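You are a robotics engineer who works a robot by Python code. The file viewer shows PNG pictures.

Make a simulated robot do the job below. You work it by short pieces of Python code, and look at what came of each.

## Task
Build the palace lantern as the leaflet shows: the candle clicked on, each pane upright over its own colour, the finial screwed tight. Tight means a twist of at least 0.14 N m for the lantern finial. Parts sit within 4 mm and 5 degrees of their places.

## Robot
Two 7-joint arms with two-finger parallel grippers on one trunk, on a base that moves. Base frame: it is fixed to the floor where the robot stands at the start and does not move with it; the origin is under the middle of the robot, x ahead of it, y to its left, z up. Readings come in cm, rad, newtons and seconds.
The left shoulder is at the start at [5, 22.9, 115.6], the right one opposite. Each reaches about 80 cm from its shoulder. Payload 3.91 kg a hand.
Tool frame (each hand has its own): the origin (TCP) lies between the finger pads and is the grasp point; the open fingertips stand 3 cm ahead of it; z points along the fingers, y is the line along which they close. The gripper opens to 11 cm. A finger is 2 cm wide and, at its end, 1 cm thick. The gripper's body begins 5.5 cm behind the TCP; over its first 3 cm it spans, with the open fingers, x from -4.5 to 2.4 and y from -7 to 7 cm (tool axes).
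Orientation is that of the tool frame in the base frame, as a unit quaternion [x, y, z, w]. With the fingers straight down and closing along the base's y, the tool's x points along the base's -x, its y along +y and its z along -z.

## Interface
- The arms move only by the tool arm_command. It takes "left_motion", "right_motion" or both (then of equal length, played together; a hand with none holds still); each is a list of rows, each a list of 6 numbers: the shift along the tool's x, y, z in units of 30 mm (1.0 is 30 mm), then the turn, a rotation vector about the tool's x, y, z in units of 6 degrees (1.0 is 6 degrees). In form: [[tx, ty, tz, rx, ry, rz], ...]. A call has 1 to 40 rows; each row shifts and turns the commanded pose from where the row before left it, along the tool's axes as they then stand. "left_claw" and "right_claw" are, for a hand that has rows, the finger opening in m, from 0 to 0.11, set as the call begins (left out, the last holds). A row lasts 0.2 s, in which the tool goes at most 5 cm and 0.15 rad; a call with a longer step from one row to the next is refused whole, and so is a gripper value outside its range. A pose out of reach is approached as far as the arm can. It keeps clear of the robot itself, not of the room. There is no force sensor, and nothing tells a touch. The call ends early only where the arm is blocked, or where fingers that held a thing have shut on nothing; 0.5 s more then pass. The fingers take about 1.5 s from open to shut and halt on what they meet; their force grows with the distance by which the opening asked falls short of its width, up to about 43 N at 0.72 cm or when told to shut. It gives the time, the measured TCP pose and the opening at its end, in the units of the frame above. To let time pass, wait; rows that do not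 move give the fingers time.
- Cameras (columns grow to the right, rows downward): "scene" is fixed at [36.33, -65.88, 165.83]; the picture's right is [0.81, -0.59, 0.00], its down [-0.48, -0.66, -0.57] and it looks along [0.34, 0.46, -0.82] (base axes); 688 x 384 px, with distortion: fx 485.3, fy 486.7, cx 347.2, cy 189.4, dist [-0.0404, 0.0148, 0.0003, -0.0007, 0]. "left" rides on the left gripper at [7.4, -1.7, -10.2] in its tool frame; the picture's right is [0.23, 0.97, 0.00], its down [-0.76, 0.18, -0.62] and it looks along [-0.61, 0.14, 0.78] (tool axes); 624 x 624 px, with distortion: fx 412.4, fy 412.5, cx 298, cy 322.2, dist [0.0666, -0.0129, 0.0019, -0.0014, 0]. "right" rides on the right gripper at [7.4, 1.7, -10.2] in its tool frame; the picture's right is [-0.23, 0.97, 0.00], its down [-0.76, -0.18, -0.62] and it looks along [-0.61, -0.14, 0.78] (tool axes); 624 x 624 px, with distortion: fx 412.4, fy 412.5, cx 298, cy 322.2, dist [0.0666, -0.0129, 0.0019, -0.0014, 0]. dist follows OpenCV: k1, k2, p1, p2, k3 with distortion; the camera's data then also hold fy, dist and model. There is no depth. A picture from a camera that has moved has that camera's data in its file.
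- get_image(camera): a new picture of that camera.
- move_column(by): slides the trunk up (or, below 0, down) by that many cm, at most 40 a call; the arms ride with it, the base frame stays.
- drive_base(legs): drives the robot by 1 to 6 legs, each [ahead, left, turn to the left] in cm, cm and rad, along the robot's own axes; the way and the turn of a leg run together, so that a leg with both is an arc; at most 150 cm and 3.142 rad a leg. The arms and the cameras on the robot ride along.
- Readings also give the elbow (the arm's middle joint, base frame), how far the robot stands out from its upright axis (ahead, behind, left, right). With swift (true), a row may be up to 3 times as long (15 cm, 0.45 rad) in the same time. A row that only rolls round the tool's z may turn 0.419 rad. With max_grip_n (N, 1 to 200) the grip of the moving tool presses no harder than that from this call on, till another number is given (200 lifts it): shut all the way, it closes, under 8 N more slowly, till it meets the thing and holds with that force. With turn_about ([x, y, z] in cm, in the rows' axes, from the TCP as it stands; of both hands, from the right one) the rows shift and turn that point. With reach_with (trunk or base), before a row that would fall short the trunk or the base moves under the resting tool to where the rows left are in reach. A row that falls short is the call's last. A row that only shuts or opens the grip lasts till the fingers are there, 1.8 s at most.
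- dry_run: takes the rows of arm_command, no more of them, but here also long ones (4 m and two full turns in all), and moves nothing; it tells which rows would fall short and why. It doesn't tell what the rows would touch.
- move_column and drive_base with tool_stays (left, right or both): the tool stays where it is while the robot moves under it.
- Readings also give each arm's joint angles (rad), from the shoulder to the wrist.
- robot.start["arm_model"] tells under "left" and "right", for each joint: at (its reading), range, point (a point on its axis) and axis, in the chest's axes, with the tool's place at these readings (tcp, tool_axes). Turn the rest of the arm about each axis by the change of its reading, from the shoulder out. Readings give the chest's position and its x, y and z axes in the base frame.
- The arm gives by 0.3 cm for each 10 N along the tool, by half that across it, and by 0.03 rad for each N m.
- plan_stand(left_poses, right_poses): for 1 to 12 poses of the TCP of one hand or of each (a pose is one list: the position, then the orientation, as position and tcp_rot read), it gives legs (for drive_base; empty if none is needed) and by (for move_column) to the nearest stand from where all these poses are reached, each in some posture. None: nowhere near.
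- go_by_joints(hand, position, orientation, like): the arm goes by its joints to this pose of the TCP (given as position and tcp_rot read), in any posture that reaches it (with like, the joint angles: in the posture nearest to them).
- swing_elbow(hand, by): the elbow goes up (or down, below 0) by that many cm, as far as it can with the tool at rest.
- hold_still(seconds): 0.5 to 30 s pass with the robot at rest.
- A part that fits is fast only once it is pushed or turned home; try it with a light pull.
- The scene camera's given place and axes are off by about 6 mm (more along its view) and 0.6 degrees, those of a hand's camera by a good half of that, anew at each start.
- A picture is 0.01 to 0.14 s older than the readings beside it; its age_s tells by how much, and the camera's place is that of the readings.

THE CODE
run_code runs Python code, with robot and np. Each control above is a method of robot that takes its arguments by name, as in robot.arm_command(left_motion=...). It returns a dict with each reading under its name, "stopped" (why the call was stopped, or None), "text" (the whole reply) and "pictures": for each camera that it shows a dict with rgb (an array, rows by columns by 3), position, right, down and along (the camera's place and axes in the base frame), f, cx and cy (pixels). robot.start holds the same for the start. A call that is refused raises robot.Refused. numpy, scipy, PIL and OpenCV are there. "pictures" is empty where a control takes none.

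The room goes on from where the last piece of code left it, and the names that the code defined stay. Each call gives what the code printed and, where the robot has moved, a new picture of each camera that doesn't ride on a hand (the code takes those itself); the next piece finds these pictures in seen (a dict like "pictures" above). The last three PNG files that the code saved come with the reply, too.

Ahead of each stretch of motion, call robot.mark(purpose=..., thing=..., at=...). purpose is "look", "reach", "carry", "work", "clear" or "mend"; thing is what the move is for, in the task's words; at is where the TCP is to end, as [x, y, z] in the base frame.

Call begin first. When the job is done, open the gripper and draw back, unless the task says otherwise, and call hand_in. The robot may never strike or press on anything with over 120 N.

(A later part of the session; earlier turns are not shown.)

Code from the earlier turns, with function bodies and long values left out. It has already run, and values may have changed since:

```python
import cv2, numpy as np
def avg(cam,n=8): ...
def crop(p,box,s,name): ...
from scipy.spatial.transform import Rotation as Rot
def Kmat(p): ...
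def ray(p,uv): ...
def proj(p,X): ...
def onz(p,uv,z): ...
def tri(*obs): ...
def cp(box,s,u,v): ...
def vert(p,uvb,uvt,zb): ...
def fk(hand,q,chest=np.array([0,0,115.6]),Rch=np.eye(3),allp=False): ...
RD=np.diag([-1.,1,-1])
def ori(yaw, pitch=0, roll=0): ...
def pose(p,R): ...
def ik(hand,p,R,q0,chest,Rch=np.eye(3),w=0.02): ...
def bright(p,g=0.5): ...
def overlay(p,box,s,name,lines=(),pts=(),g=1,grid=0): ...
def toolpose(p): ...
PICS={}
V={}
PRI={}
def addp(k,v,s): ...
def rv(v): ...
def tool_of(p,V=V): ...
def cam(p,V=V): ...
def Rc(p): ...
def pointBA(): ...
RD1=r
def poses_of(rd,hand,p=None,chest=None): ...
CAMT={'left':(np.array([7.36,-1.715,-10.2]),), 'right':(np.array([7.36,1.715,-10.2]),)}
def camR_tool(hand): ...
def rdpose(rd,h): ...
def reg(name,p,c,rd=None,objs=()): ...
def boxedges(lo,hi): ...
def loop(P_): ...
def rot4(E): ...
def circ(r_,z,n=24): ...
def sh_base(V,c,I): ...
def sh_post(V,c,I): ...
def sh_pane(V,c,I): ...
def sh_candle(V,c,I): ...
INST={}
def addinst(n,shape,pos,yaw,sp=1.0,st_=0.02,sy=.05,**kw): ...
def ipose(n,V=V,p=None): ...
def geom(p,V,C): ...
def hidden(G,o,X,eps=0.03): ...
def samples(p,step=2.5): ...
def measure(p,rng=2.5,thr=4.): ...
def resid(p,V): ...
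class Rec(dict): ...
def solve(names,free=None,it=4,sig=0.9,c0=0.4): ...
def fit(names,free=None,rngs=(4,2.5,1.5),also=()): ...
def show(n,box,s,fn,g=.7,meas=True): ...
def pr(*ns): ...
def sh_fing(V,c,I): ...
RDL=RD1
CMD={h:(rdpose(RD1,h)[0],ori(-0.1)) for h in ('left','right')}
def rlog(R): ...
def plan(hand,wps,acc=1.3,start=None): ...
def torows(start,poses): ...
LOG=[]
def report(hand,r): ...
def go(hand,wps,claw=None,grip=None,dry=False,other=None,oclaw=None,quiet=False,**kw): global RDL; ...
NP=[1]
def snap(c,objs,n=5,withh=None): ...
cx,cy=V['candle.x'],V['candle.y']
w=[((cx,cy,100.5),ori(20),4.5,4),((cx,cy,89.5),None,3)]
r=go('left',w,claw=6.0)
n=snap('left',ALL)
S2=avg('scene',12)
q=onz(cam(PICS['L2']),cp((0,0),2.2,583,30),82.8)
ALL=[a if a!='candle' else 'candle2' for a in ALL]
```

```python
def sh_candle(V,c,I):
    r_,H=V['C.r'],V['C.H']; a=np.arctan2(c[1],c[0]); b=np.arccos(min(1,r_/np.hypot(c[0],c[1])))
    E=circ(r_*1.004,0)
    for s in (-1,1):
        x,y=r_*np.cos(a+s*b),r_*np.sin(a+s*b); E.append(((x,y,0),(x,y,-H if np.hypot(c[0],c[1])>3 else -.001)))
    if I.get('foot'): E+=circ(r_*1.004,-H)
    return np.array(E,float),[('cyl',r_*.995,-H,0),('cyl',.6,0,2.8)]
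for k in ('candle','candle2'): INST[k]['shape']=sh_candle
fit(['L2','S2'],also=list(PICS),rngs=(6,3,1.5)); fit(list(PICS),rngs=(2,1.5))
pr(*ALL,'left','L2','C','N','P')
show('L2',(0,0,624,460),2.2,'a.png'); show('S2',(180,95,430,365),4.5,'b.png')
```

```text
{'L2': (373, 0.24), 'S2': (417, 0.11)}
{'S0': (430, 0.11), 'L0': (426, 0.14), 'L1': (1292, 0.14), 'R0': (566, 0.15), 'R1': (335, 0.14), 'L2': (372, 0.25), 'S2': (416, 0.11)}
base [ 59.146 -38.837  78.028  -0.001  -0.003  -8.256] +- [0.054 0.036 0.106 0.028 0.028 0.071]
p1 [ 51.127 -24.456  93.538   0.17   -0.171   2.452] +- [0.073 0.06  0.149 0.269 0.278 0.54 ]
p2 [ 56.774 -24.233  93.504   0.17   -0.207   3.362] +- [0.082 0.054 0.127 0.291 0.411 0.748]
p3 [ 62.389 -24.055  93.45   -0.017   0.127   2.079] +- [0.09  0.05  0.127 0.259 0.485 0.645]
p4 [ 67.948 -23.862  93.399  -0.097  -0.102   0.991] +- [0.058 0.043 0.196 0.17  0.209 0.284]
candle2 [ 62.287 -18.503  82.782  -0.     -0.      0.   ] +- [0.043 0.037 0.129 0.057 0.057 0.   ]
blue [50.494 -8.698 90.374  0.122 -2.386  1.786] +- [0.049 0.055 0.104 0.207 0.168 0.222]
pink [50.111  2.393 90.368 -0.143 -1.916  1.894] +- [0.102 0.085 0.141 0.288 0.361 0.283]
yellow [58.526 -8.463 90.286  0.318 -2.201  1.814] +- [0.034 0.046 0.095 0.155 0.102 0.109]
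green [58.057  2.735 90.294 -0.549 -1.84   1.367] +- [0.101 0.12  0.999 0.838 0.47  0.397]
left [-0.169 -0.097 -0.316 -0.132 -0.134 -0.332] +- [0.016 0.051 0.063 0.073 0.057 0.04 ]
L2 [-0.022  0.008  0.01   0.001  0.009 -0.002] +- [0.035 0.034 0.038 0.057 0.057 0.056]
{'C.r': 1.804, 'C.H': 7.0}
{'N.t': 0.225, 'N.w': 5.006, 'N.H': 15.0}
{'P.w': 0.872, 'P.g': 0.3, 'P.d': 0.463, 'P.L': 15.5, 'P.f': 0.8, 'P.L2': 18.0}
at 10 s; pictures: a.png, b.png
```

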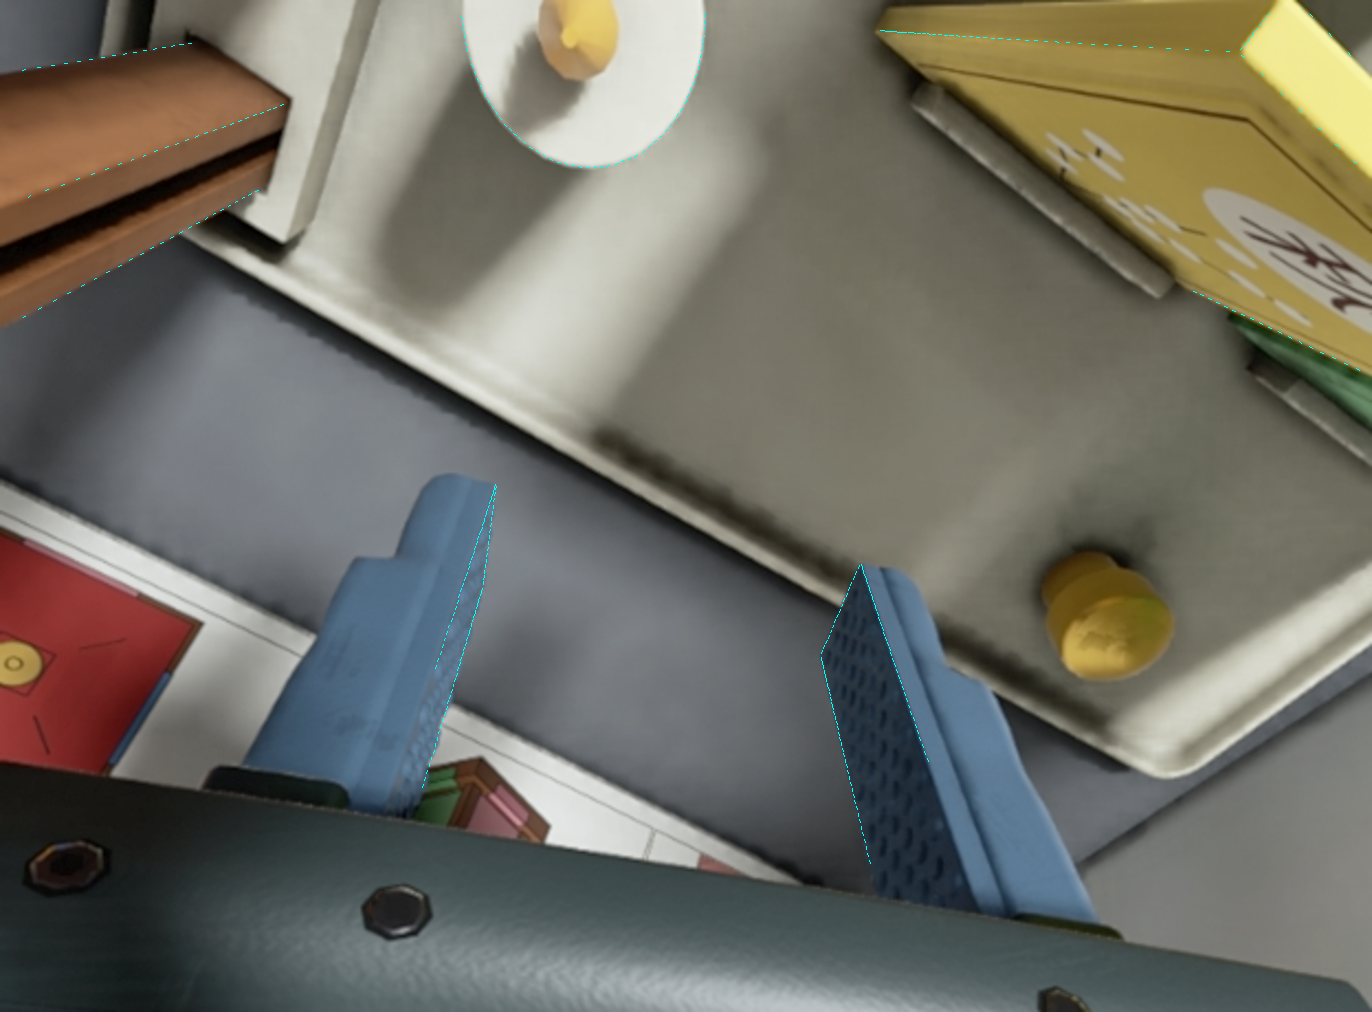

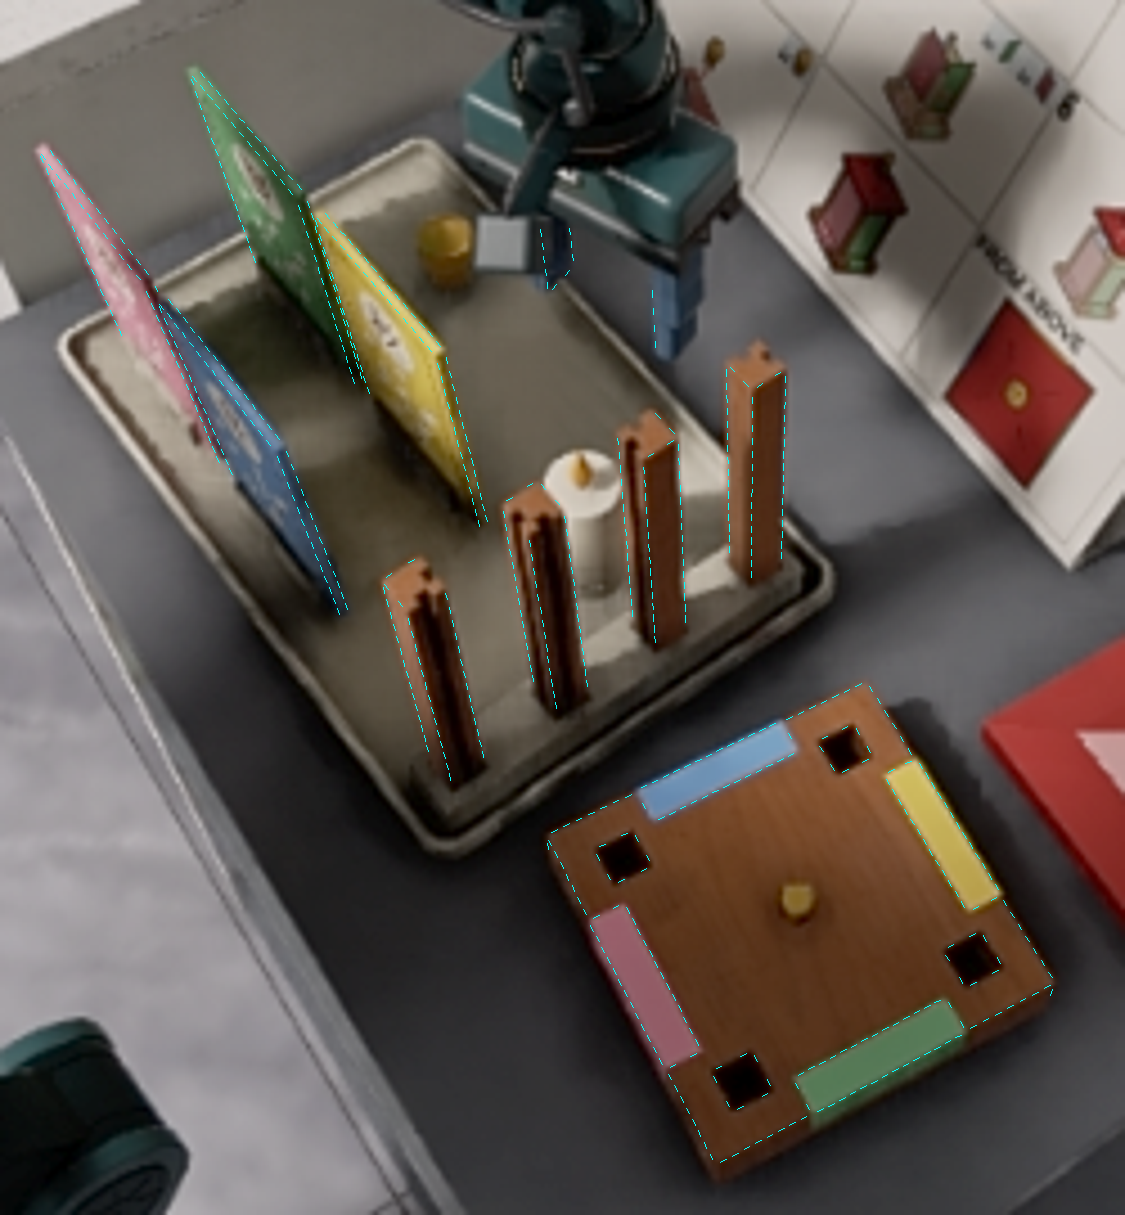

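```python
cS=cam(PICS['S0'])
def ony(p,uv,y):
    o,d=ray(p,uv); return o+d*(y-o[1])/d[1]
T0=np.array([35.18,-2.2,104.59])
for k,u,dy in [('tipL',(636,922),-6.5),('tipR',(688,895),-6.5),('bodyL',(480,760),-7),('bodyR',(617,690),-7),('bodyTL',(410,650),-7),('box low',(628,572),0),('box low',(628,572),-2),('box in',(572,596),-2),('box up',(555,445),0),('flangeR',(525,480),0),('flangeL',(285,535),0),('cam1',(72,662),-1.7),('cam2',(195,697),-3),('cam3',(212,628),-1.7),('cam4',(110,692),-3),('wristR',(432,290),0)]:
    print(k,RD.T@(ony(cS,cp((0,0),5,*u),T0[1]+dy)-T0))
tp,tR=tool_of(PICS['L2'])
ln=[([tp+tR@a,tp+tR@b],'yellow') for a,b in boxedges((-4.5,-7,-8.5),(2.4,7,-5.5))]
overlay(cam(PICS['S2']),(260,50,370,190),8,'a.png',ln,g=.5)
ln=[([T0+RD@a,T0+RD@b],'yellow') for a,b in boxedges((-4.5,-7,-8.5),(2.4,7,-5.5))]
overlay(cS,(0,20,160,190),7,'b.png',ln,g=.5)
```

```text
tipL [ 0.889 -6.5    2.932]
tipR [-0.923 -6.5    2.913]
bodyL [ 2.083 -7.    -6.856]
bodyR [-2.175 -7.    -7.012]
bodyTL [  2.014  -7.    -11.617]
box low [-4.364 -0.    -4.66 ]
box low [-4.266 -2.    -6.439]
box in [-2.478 -2.    -6.506]
box up [ -4.225  -0.    -10.282]
flangeR [-2.984 -0.    -9.555]
flangeL [  3.517  -0.    -11.206]
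cam1 [  9.81   -1.7   -11.535]
cam2 [ 7.69  -3.    -9.799]
cam3 [  6.393  -1.7   -10.659]
cam4 [  9.327  -3.    -11.159]
wristR [ -3.277  -0.    -16.718]
at 10 s; pictures: a.png, b.png
```

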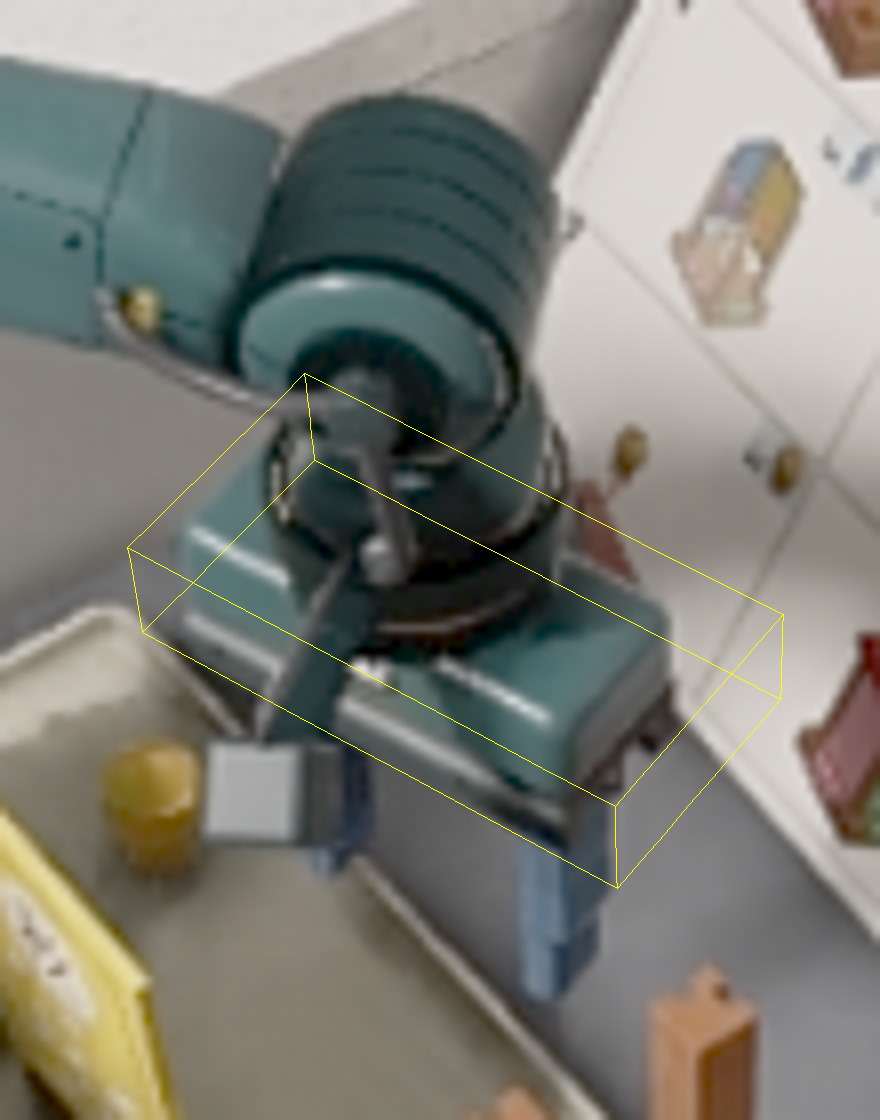

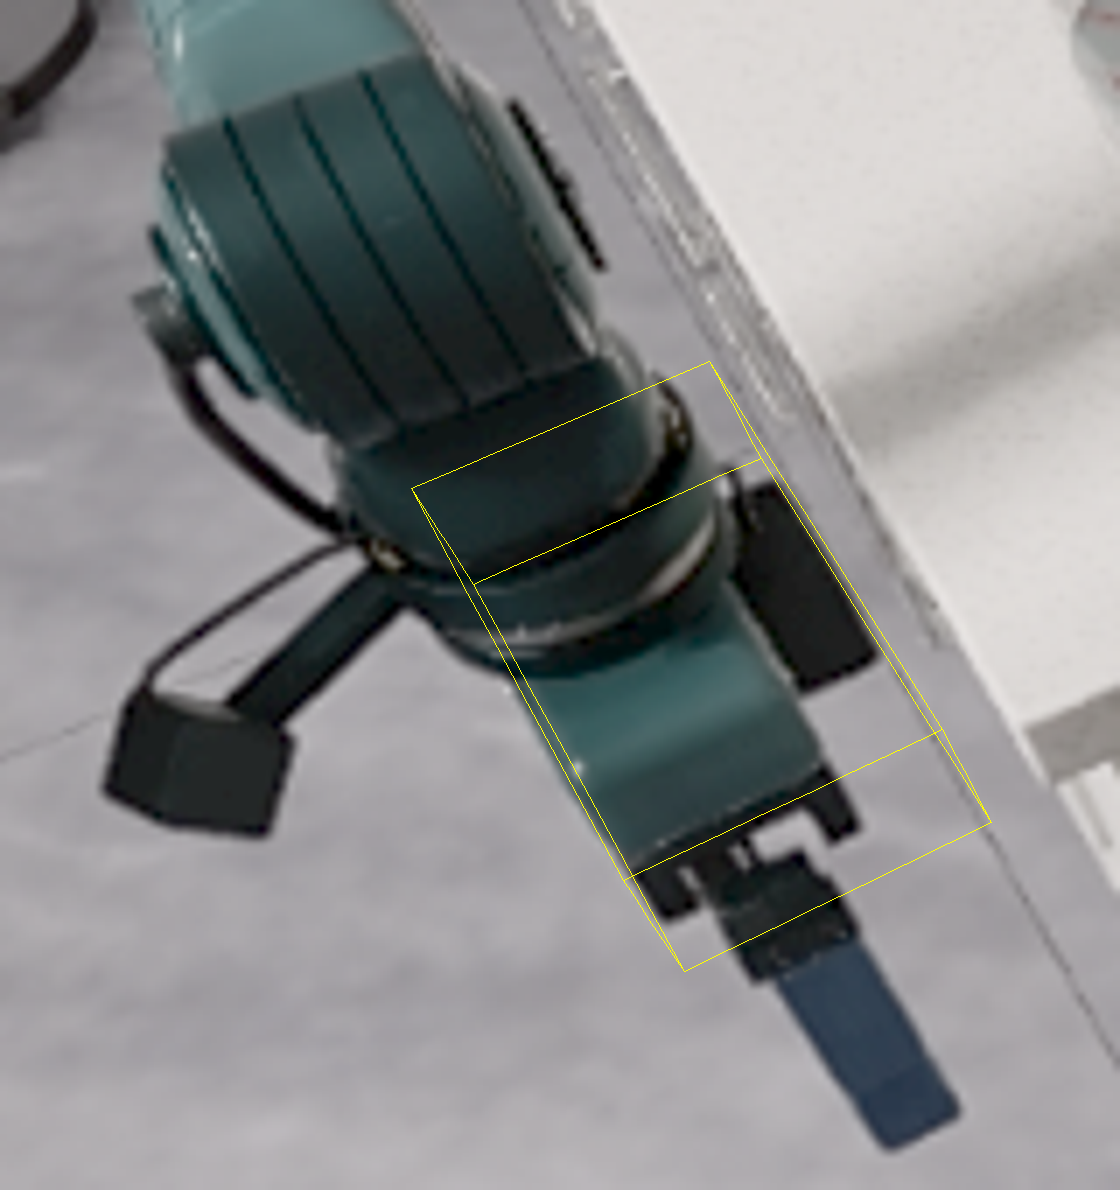

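```python
def gparts(hand,w):
    I=np.eye(3);z=np.zeros(3);y=w/2
    P_={'body':(z,I,(-2.35,-6.2,-10.2),(2.35,6.2,-5.5)),'box':(z,I,(-4.5,-2.1,-8.8),(-2.3,2.1,-6.3)),'flange':(z,I,(-3,-3,-15),(3,3,-10)),
     'cam':(CAMT[hand][0],camR_tool(hand),(-1.25,-1.25,-2.3),(1.25,1.25,-.1))}
    for s in (-1,1):
        for k,(x,t,z0,z1) in enumerate([(1,1.3,1.2,3),(1.05,2.3,-2.6,1.2),(1.4,2.5,-5.5,-2.6)]):
            a,b=sorted((s*y,s*(y+t))); P_[f'f{s}{k}']=(z,I,(-x,a,z0),(x,b,z1))
    return P_
def glines(hand,w,tp,tR,keys=None):
    return [([tp+tR@(t+R@a),tp+tR@(t+R@b)],'yellow') for k,(t,R,lo,hi) in gparts(hand,w).items() if keys is None or k in keys for a,b in boxedges(lo,hi)]
ks=['body','box','cam','f-10','f-11','f-12']
overlay(cS,(0,70,160,190),8,'a.png',glines('left',11,*tool_of(PICS['L0']),ks),g=.5)
overlay(cam(PICS['S2']),(270,90,360,185),10,'b.png',glines('left',6,*tool_of(PICS['L2']),ks),g=.5)
overlay(cS,(30,270,240,384),6,'c.png',glines('right',11,*tool_of(PICS['R0']),ks),g=.5)
def surf(lo,hi,d=.35):
    g=[np.linspace(a,b,max(2,int((b-a)/d)+1)) for a,b in zip(lo,hi)]; G=np.stack(np.meshgrid(*g,indexing='ij'),-1)
    m=np.ones(G.shape[:3],bool); m[1:-1,1:-1,1:-1]=False; return G[m]
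def obstacles(names):
    O=[]
    for n in names:
        t,R=ipose(n)
        for b in INST[n]['shape'](V,np.array([30,0,0.]),INST[n])[1]:
            if isinstance(b[0],str): b=((-b[1],-b[1],b[2]),(b[1],b[1],b[3]))
            O.append((n,t,R,np.array(b[0]),np.array(b[1])))
    return O
def clear(hand,w,poses,names,extra=None):
    parts=gparts(hand,w); parts.update(extra or {})
    G={k:surf(lo,hi)@R.T+t for k,(t,R,lo,hi) in parts.items()}; lab=np.concatenate([[k]*len(v) for k,v in G.items()]); G=np.concatenate(list(G.values())); out={}
    for n,t,R,lo,hi in obstacles(names):
        for i,(p,Q) in enumerate(poses):
            X=(G@Q.T+p-t)@R; d=np.linalg.norm(np.maximum(np.maximum(lo-X,X-hi),0),axis=1); j=d.argmin()
            if n not in out or d[j]<out[n][0]: out[n]=(round(float(d[j]),2),str(lab[j]),i)
    return sorted([(v[0],k,v[1],v[2]) for k,v in out.items()])[:4]
C2=np.array([V['candle2.x'],V['candle2.y']])
def cgrasp(yaw,pit,z):
    R=ori(yaw,pit); zc=(z-3+82.8)/2; return np.r_[C2,zc]-R[:,2]*(z-zc)/-R[2,2],R
oth=[a for a in ALL if a!='candle2']
for z in (83.5,84):
  for yaw in (80,87,92,97):
    for pit in (0,-5,-10): print(z,yaw,pit,clear('left',5.4,[cgrasp(yaw,pit,z)],oth)[:3])
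for yaw in (250,260,272):
  for pit in (0,8): print(yaw,pit,clear('left',5.4,[cgrasp(yaw,pit,83.3)],oth))
```

```text
83.5 80 0 [(1.01, 'p3', 'cam', 0), (1.09, 'p4', 'body', 0), (1.95, 'yellow', 'body', 0)]
83.5 80 -5 [(0.86, 'p3', 'cam', 0), (1.19, 'yellow', 'body', 0), (1.74, 'p4', 'body', 0)]
83.5 80 -10 [(0.41, 'yellow', 'body', 0), (0.86, 'p3', 'cam', 0), (2.39, 'p4', 'body', 0)]
83.5 87 0 [(0.99, 'p3', 'cam', 0), (1.56, 'yellow', 'box', 0), (1.81, 'p4', 'body', 0)]
83.5 87 -5 [(0.86, 'p3', 'cam', 0), (1.5, 'yellow', 'box', 0), (2.22, 'p4', 'cam', 0)]
83.5 87 -10 [(0.89, 'p3', 'cam', 0), (0.91, 'yellow', 'body', 0), (2.13, 'p4', 'cam', 0)]
83.5 92 0 [(1.03, 'p3', 'cam', 0), (1.27, 'yellow', 'box', 0), (1.84, 'p4', 'cam', 0)]
83.5 92 -5 [(0.87, 'p3', 'cam', 0), (1.06, 'yellow', 'box', 0), (1.58, 'p4', 'cam', 0)]
83.5 92 -10 [(0.92, 'p3', 'cam', 0), (1.04, 'yellow', 'box', 0), (1.66, 'p4', 'cam', 0)]
83.5 97 0 [(1.06, 'p3', 'cam', 0), (1.11, 'yellow', 'box', 0), (1.17, 'p4', 'cam', 0)]
83.5 97 -5 [(0.64, 'yellow', 'box', 0), (0.93, 'p4', 'cam', 0), (0.97, 'p3', 'cam', 0)]
83.5 97 -10 [(0.54, 'yellow', 'box', 0), (1.05, 'p3', 'cam', 0), (1.26, 'p4', 'cam', 0)]
84 80 0 [(1.09, 'p4', 'body', 0), (1.39, 'p3', 'cam', 0), (1.94, 'yellow', 'body', 0)]
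84 80 -5 [(1.2, 'yellow', 'body', 0), (1.26, 'p3', 'cam', 0), (1.76, 'p4', 'body', 0)]
84 80 -10 [(0.46, 'yellow', 'body', 0), (1.35, 'p3', 'cam', 0), (2.44, 'p4', 'body', 0)]
84 87 0 [(1.38, 'p3', 'cam', 0), (1.58, 'yellow', 'box', 0), (1.81, 'p4', 'body', 0)]
84 87 -5 [(1.26, 'p3', 'cam', 0), (1.52, 'yellow', 'box', 0), (2.35, 'p4', 'cam', 0)]
84 87 -10 [(0.95, 'yellow', 'body', 0), (1.38, 'p3', 'cam', 0), (2.38, 'p4', 'cam', 0)]
84 92 0 [(1.28, 'yellow', 'box', 0), (1.4, 'p3', 'cam', 0), (1.98, 'p4', 'cam', 0)]
84 92 -5 [(1.08, 'yellow', 'box', 0), (1.28, 'p3', 'cam', 0), (1.73, 'p4', 'cam', 0)]
84 92 -10 [(1.06, 'yellow', 'box', 0), (1.41, 'p3', 'cam', 0), (1.97, 'p4', 'cam', 0)]
84 97 0 [(1.12, 'yellow', 'box', 0), (1.34, 'p4', 'cam', 0), (1.44, 'p3', 'cam', 0)]
84 97 -5 [(0.65, 'yellow', 'box', 0), (1.17, 'p4', 'cam', 0), (1.35, 'p3', 'cam', 0)]
84 97 -10 [(0.56, 'yellow', 'box', 0), (1.5, 'p3', 'cam', 0), (1.64, 'p4', 'cam', 0)]
250 0 [(0.0, 'p3', 'box', 0), (0.17, 'p4', 'body', 0), (1.08, 'yellow', 'body', 0), (1.74, 'p2', 'box', 0)]
250 8 [(0.0, 'yellow', 'body', 0), (0.8, 'p3', 'box', 0), (1.14, 'p4', 'body', 0), (2.85, 'p2', 'box', 0)]
260 0 [(0.0, 'p3', 'box', 0), (1.09, 'p4', 'body', 0), (1.94, 'yellow', 'body', 0), (1.97, 'p2', 'box', 0)]
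260 8 [(0.71, 'yellow', 'body', 0), (1.08, 'p3', 'box', 0), (2.12, 'p4', 'body', 0), (2.77, 'p2', 'box', 0)]
272 0 [(0.18, 'p3', 'box', 0), (2.28, 'p2', 'body', 0), (2.32, 'p4', 'body', 0), (2.51, 'yellow', 'cam', 0)]
272 8 [(1.29, 'yellow', 'cam', 0), (1.35, 'p3', 'box', 0), (2.85, 'p4', 'box', 0), (3.04, 'p2', 'box', 0)]
at 10 s; pictures: a.png, b.png, c.png
```

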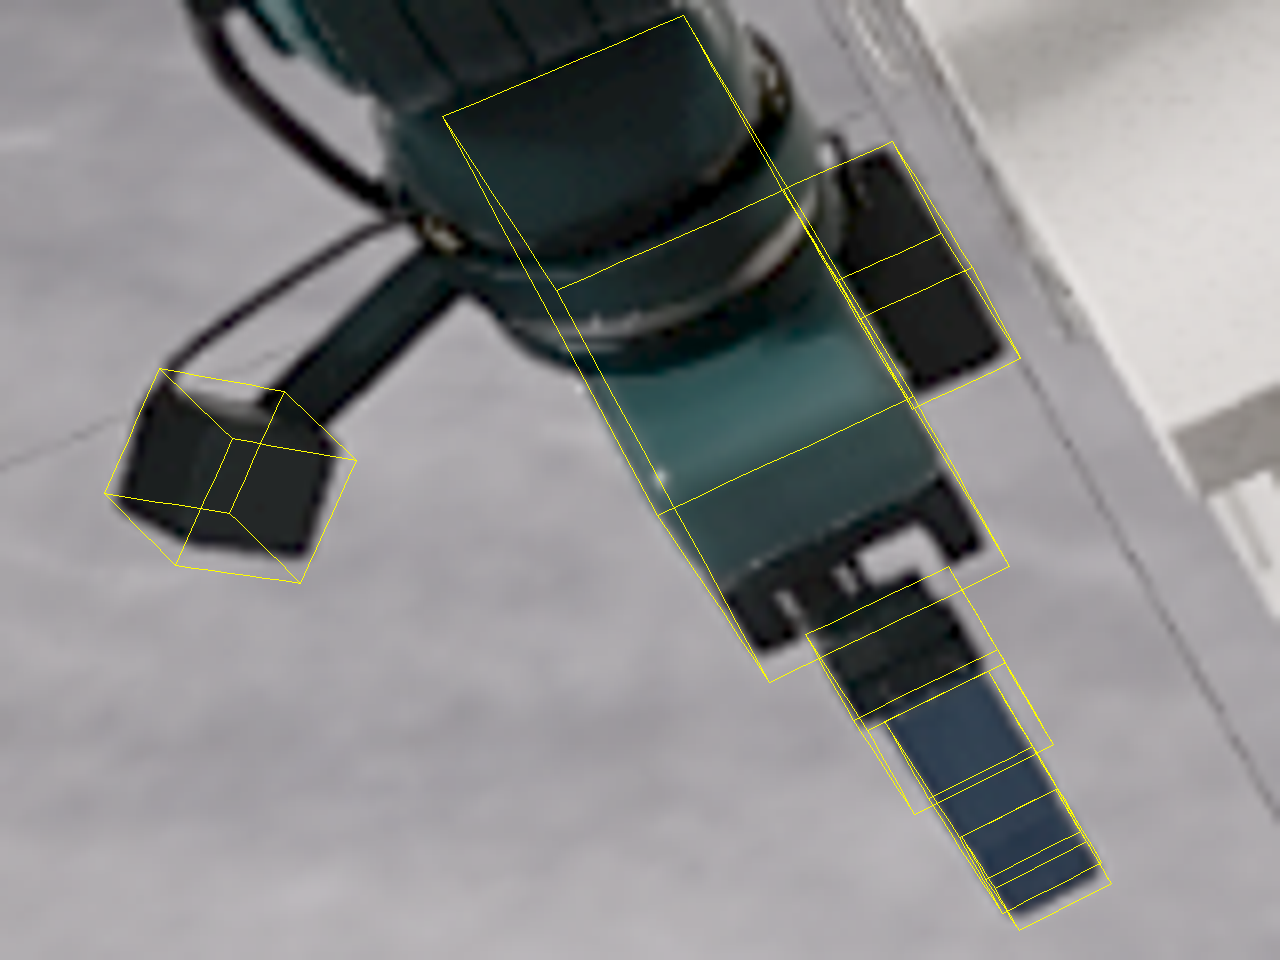

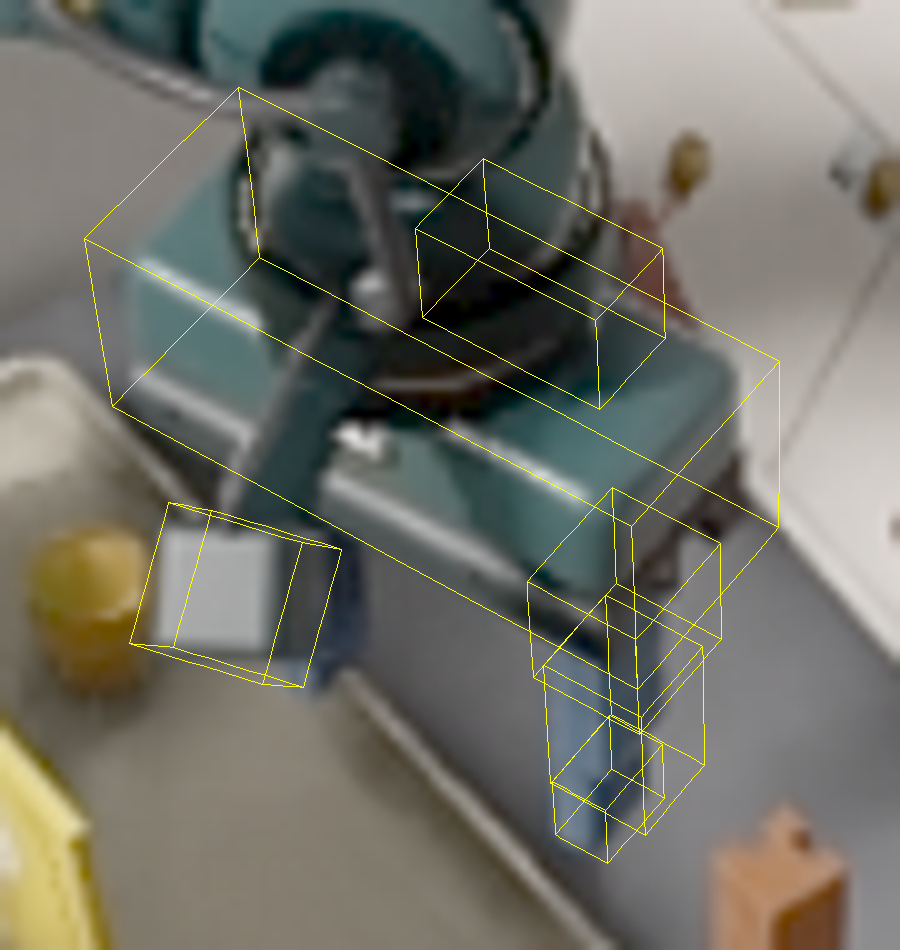

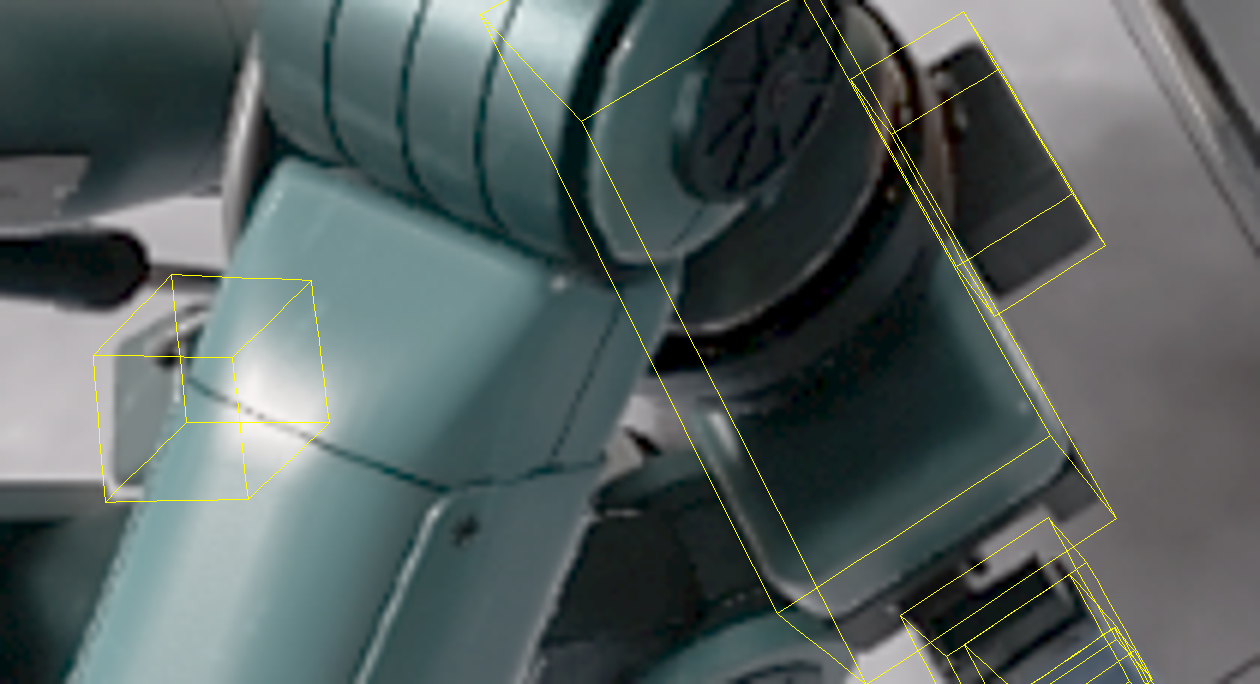

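```python
w=[((C2[0]-.15,C2[1],89.5),ori(87),4.5)]
print(clear('left',6,plan('left',w),ALL))
robot.mark(purpose='reach',thing='candle',at=[C2[0],C2[1],83.7])
r=go('left',w)
n=snap('left',ALL); fit([n],also=list(PICS),rngs=(6,3,1.5)); pr('candle2','left',n,'C','p2','p3','p4','base')
show(n,(0,0,624,460),2.2,'a.png')
```

```text
[(0.69, 'yellow', 'f11', 6), (1.85, 'candle2', 'f10', 7), (2.09, 'p4', 'body', 6), (2.72, 'p3', 'body', 11)]
t=13.1 left pos [ 62.14 -18.43  89.51] err [0.003 0.073 0.01 ] rot err mrad [-0.1 -2.8  0. ] w 5.98 q [1.477, 0.499, -1.658, 1.517, -1.649, 1.436, -0.597] elb [45.18, 5.94, 112.74] chest z 115.59 
{'L3': (788, 0.23)}
candle2 [ 62.243 -18.512  82.839   0.     -0.      0.   ] +- [0.032 0.032 0.112 0.057 0.057 0.   ]
left [-0.163 -0.117 -0.298 -0.147 -0.16  -0.318] +- [0.013 0.048 0.06  0.056 0.047 0.039]
L3 [ 0.046 -0.005 -0.028  0.013 -0.02  -0.022] +- [0.028 0.024 0.036 0.051 0.052 0.045]
{'C.r': 1.796, 'C.H': 7.0}
p2 [ 56.742 -24.26   93.546  -0.012   0.05    1.897] +- [0.031 0.025 0.087 0.07  0.142 0.218]
p3 [ 62.376 -24.046  93.544  -0.039   0.248   2.025] +- [0.029 0.026 0.083 0.074 0.075 0.164]
p4 [ 67.897 -23.849  93.522  -0.048  -0.054   2.021] +- [0.035 0.028 0.084 0.079 0.088 0.154]
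base [ 59.125 -38.821  78.062   0.001  -0.004  -8.239] +- [0.046 0.029 0.101 0.028 0.028 0.068]
at 13 s; pictures: scene, a.png
```

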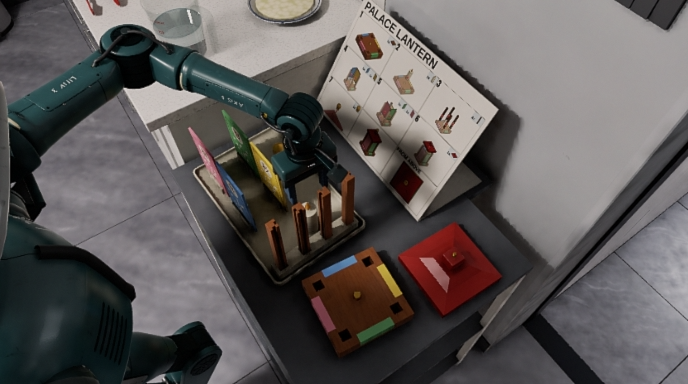

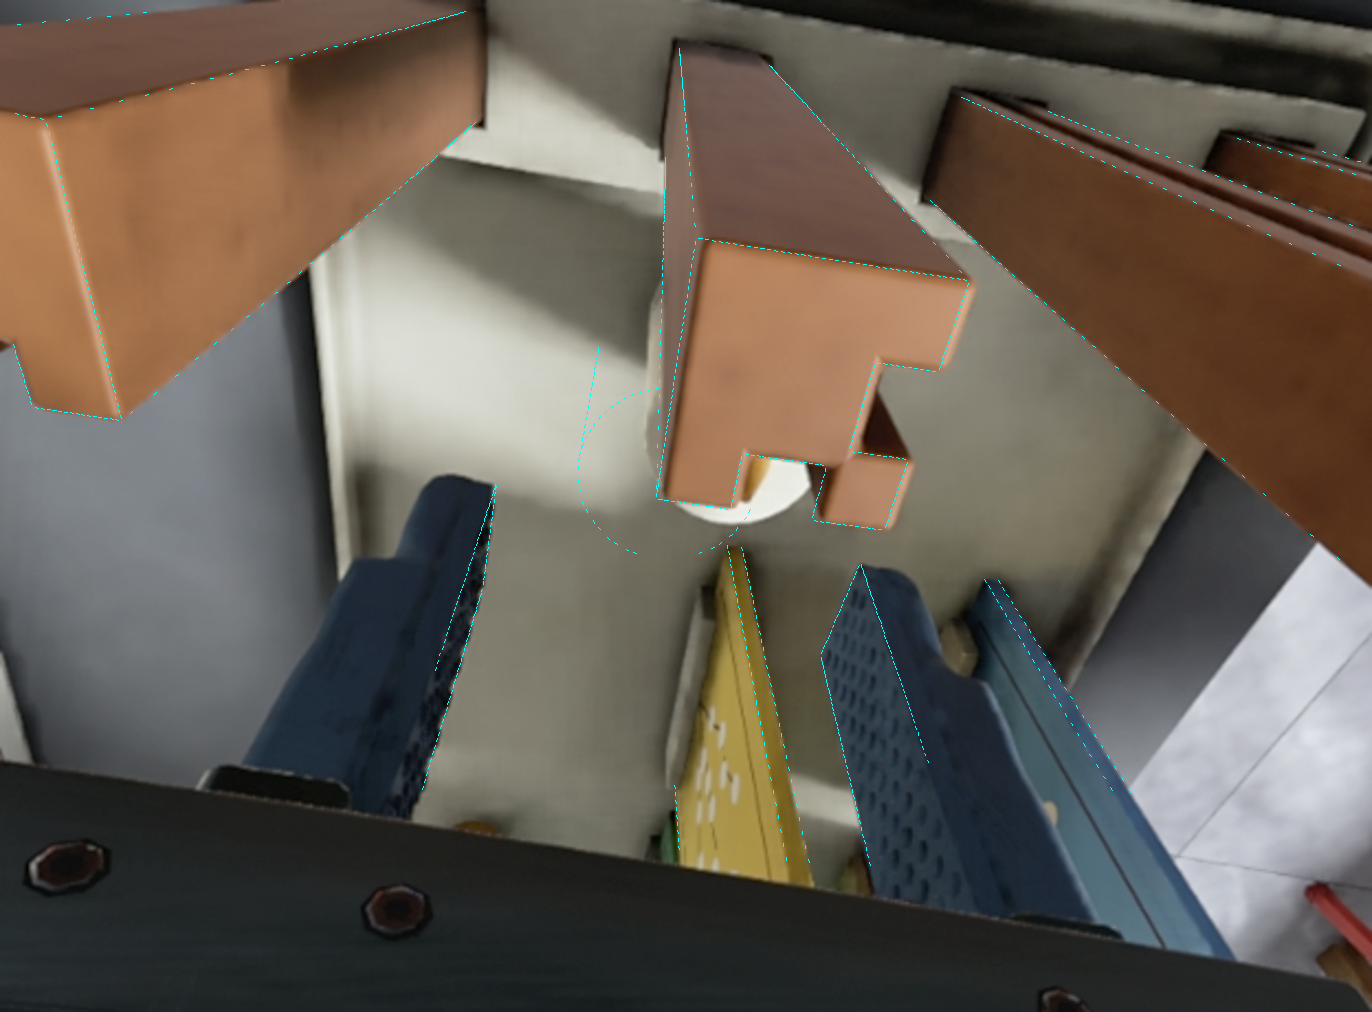

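```python
q=onz(cam(PICS['L3']),cp((0,0),2.2,737,430),82.84); print(q)
addinst('candle3',sh_candle,q,0,st_=0.001,sy=0); PRI['candle3.z']=(82.84,.08)
ALL=[a if a!='candle2' else 'candle3' for a in ALL]
PICS['L3']['objs']=list(ALL)
reg('S3',avg('scene',10),'scene',RDL,ALL)['with']={'left':'L3'}
fit(['L3','S3'],also=list(PICS),rngs=(6,3,1.5)); pr('candle3')
r=robot.hold_still(seconds=0.5); RDL=r; report('left',r)
b=avg('left',5); d=np.abs(b['rgb'].astype(int)-PICS['L3']['rgb']).max(2); print('changed px',(d>25).sum())
show('L3',(200,80,480,300),4,'a.png'); crop(bright(b,.7),(200,80,480,300),4,'b.png'); show('S3',(260,150,370,280),8,'c.png')
C2=np.array([V['candle3.x'],V['candle3.y']])
for z in (83.7,84.2):
  for yaw in (75,80,87,92):
    for pit in (0,-4,-8): print(z,yaw,pit,clear('left',5.4,[cgrasp(yaw,pit,z)],oth)[:3])
```

```text
[ 61.133 -19.727  82.84 ]
{'L3': (865, 0.26), 'S3': (414, 0.12)}
candle3 [ 61.059 -19.565  82.841   0.001  -0.008   0.   ] +- [0.035 0.06  0.079 0.057 0.056 0.   ]
t=13.6 left pos [ 62.15 -18.43  89.53] err [0.013 0.073 0.03 ] rot err mrad [ 1.4 -1.5 -4.2] w 5.98 q [1.477, 0.499, -1.658, 1.517, -1.649, 1.436, -0.599] elb [45.18, 5.94, 112.74] chest z 115.59 
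changed px 723
83.7 75 0 [(0.14, 'p3', 'flange', 0), (0.45, 'p4', 'body', 0), (1.57, 'p2', 'flange', 0)]
83.7 75 -4 [(0.42, 'p4', 'body', 0), (0.81, 'p3', 'flange', 0), (1.57, 'yellow', 'box', 0)]
83.7 75 -8 [(0.65, 'p4', 'body', 0), (1.41, 'p3', 'cam', 0), (1.54, 'yellow', 'box', 0)]
83.7 80 0 [(0.21, 'p3', 'flange', 0), (0.24, 'p4', 'body', 0), (1.36, 'p2', 'flange', 0)]
83.7 80 -4 [(0.58, 'p4', 'body', 0), (1.05, 'p3', 'flange', 0), (1.2, 'yellow', 'box', 0)]
83.7 80 -8 [(1.06, 'yellow', 'box', 0), (1.09, 'p4', 'body', 0), (1.36, 'p3', 'cam', 0)]
83.7 87 0 [(0.48, 'p3', 'flange', 0), (0.76, 'p4', 'body', 0), (1.02, 'p2', 'flange', 0)]
83.7 87 -4 [(0.93, 'yellow', 'box', 0), (1.28, 'p4', 'body', 0), (1.34, 'p3', 'flange', 0)]
83.7 87 -8 [(0.44, 'yellow', 'box', 0), (1.27, 'p3', 'cam', 0), (1.82, 'p4', 'body', 0)]
83.7 92 0 [(0.66, 'p3', 'flange', 0), (0.9, 'p2', 'flange', 0), (1.29, 'p4', 'body', 0)]
83.7 92 -4 [(1.04, 'yellow', 'box', 0), (1.35, 'p3', 'cam', 0), (1.66, 'p2', 'flange', 0)]
83.7 92 -8 [(0.4, 'yellow', 'box', 0), (1.25, 'p3', 'cam', 0), (2.35, 'p4', 'body', 0)]
84.2 75 0 [(0.45, 'p4', 'body', 0), (0.56, 'p3', 'body', 0), (1.69, 'p2', 'flange', 0)]
84.2 75 -4 [(0.42, 'p4', 'body', 0), (1.1, 'p3', 'body', 0), (1.58, 'yellow', 'box', 0)]
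84.2 75 -8 [(0.68, 'p4', 'body', 0), (1.56, 'yellow', 'box', 0), (1.65, 'p3', 'body', 0)]
84.2 80 0 [(0.24, 'p4', 'body', 0), (0.66, 'p3', 'flange', 0), (1.49, 'p2', 'flange', 0)]
84.2 80 -4 [(0.6, 'p4', 'body', 0), (1.21, 'yellow', 'box', 0), (1.31, 'p3', 'flange', 0)]
84.2 80 -8 [(1.08, 'yellow', 'box', 0), (1.13, 'p4', 'body', 0), (1.77, 'p3', 'cam', 0)]
84.2 87 0 [(0.76, 'p4', 'body', 0), (0.79, 'p3', 'flange', 0), (1.2, 'p2', 'flange', 0)]
84.2 87 -4 [(0.95, 'yellow', 'box', 0), (1.3, 'p4', 'body', 0), (1.55, 'p3', 'flange', 0)]
84.2 87 -8 [(0.47, 'yellow', 'box', 0), (1.68, 'p3', 'cam', 0), (1.85, 'p4', 'body', 0)]
84.2 92 0 [(0.91, 'p3', 'flange', 0), (1.1, 'p2', 'flange', 0), (1.29, 'p4', 'body', 0)]
84.2 92 -4 [(1.07, 'yellow', 'box', 0), (1.72, 'p3', 'flange', 0), (1.84, 'p2', 'flange', 0)]
84.2 92 -8 [(0.46, 'yellow', 'box', 0), (1.66, 'p3', 'cam', 0), (2.39, 'p4', 'body', 0)]
at 14 s; pictures: scene, a.png, b.png, c.png
```

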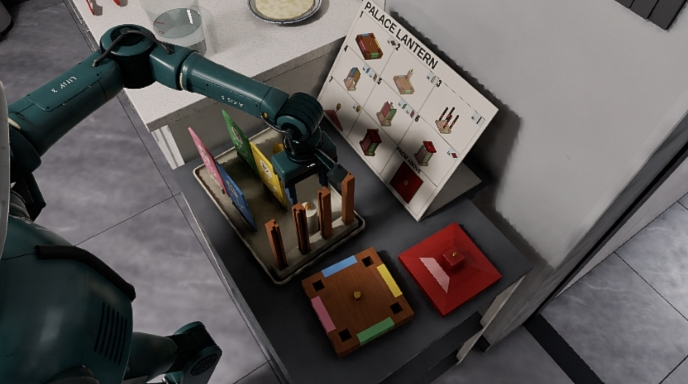

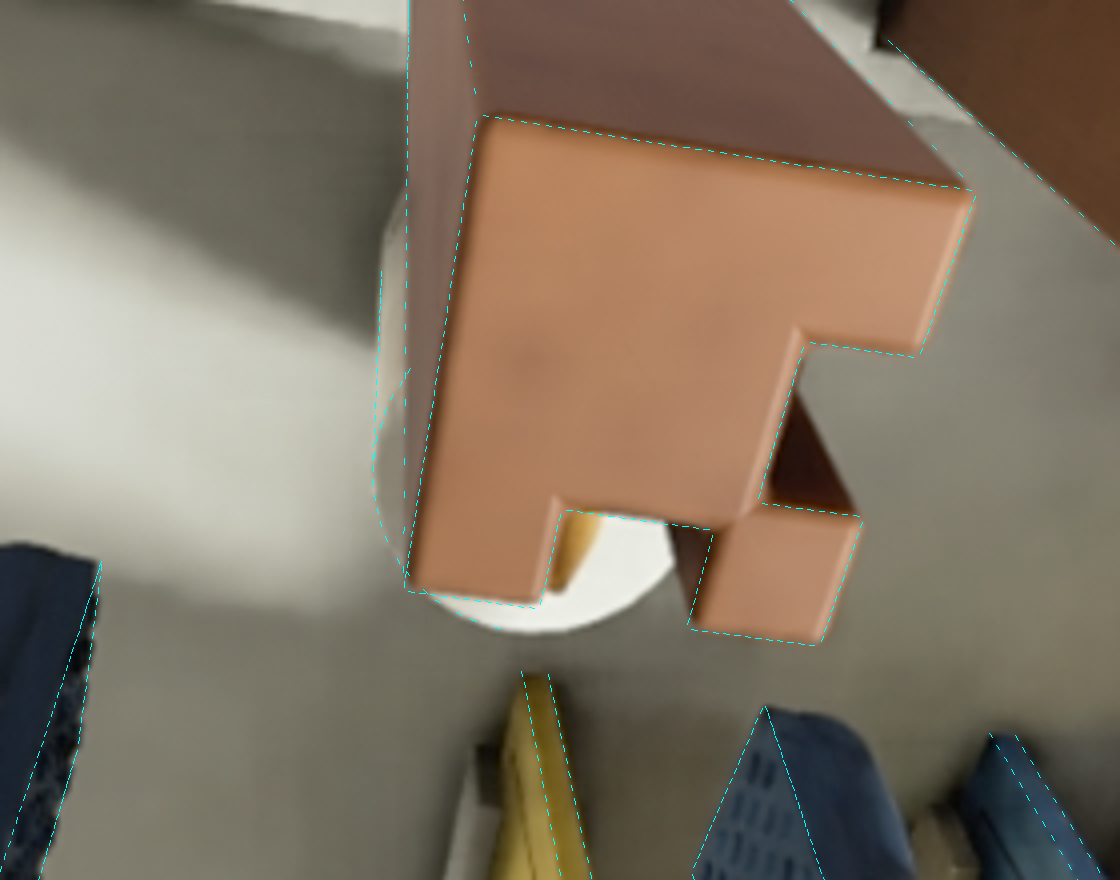

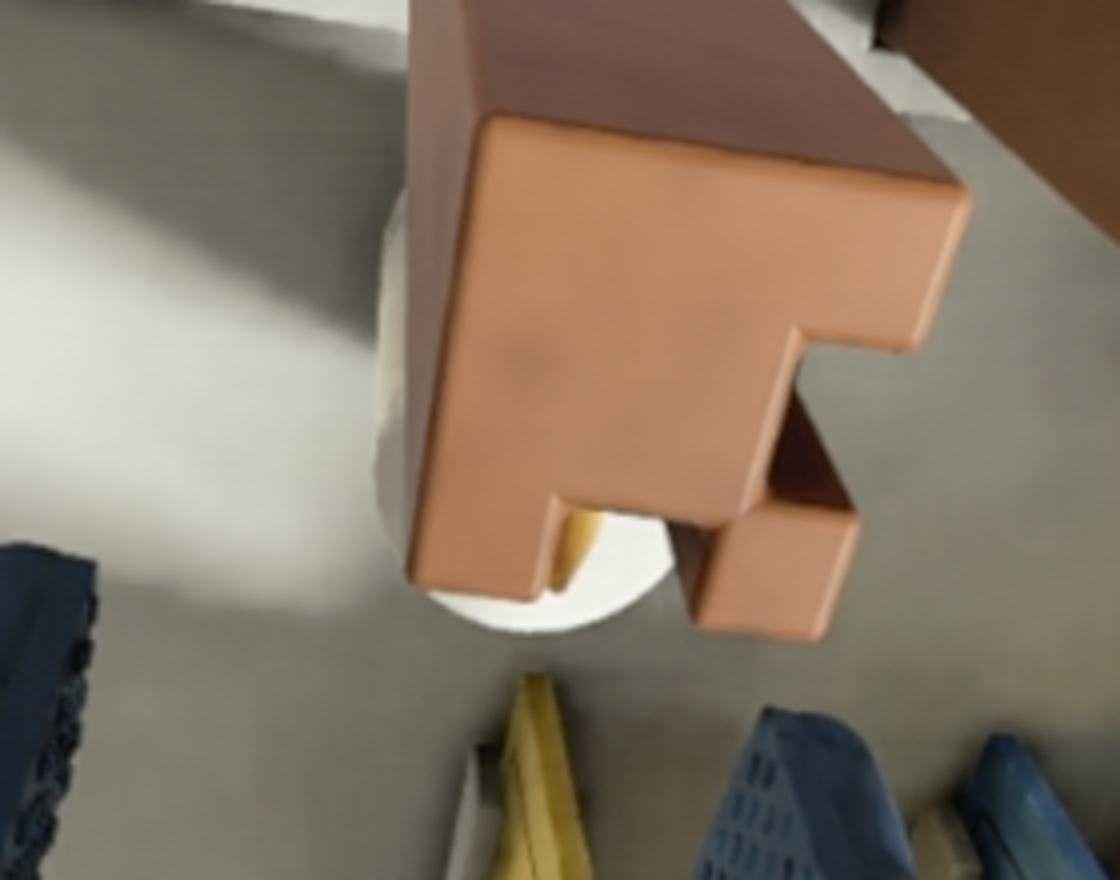

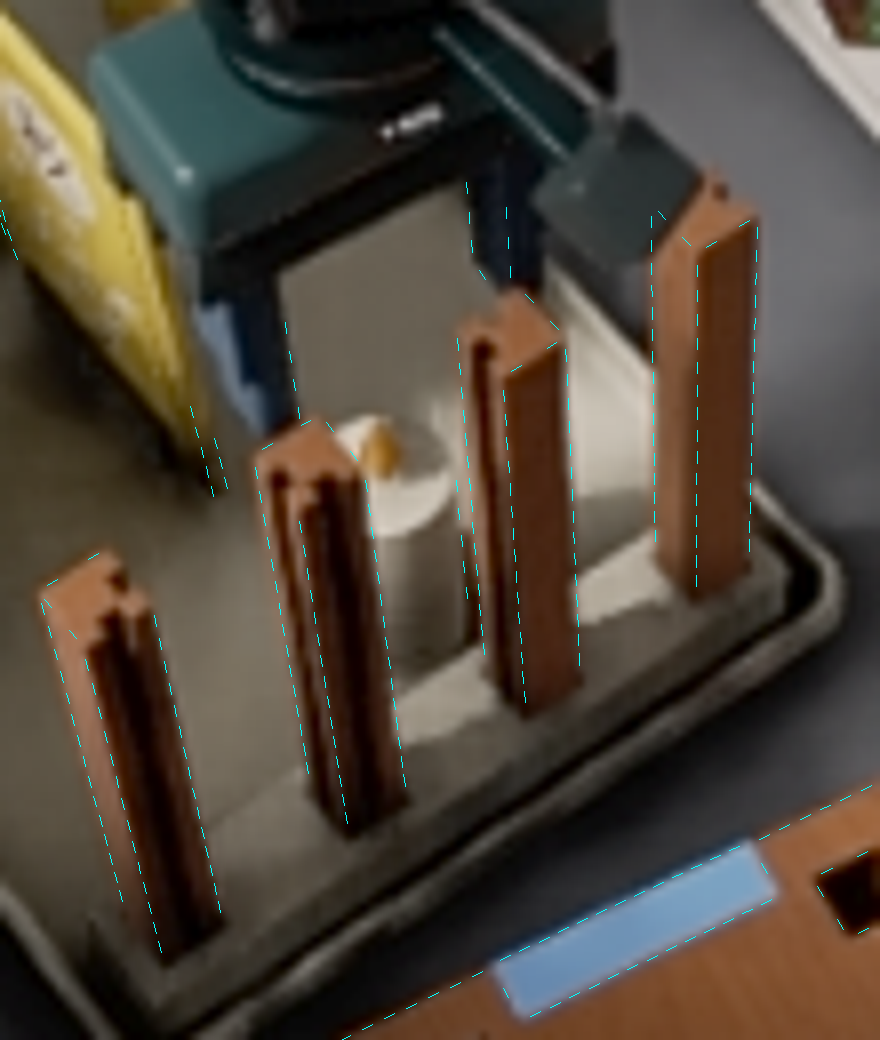

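```python
gp,gR=cgrasp(92,-3.5,83.9)
w=[(gp+[0,0.1,3.2],gR,2,1.5),(gp,None,1.3)]
print(clear('left',5.6,plan('left',w,acc=.8),ALL))
robot.mark(purpose='reach',thing='candle',at=gp.tolist())
r=go('left',w,claw=5.4)
a=avg('left',3); crop(bright(a,.7),(0,0,624,460),1.5,'a.png'); crop(bright(avg('scene',6),.7),(260,150,370,280),8,'b.png')
```

```text
[(0.97, 'candle3', 'f-11', 5), (1.12, 'yellow', 'box', 5), (1.48, 'p3', 'flange', 5), (1.62, 'p2', 'flange', 5)]
t=15.2 left pos [ 61.3  -19.42  83.81] err [ 0.245  0.019 -0.09 ] rot err mrad [ 4.5 -1.7  0.5] w 5.36 q [1.381, 0.499, -1.702, 1.513, -1.702, 1.288, -0.497] elb [44.96, 5.9, 109.9] chest z 115.53
at 15 s; pictures: scene, a.png, b.png
```

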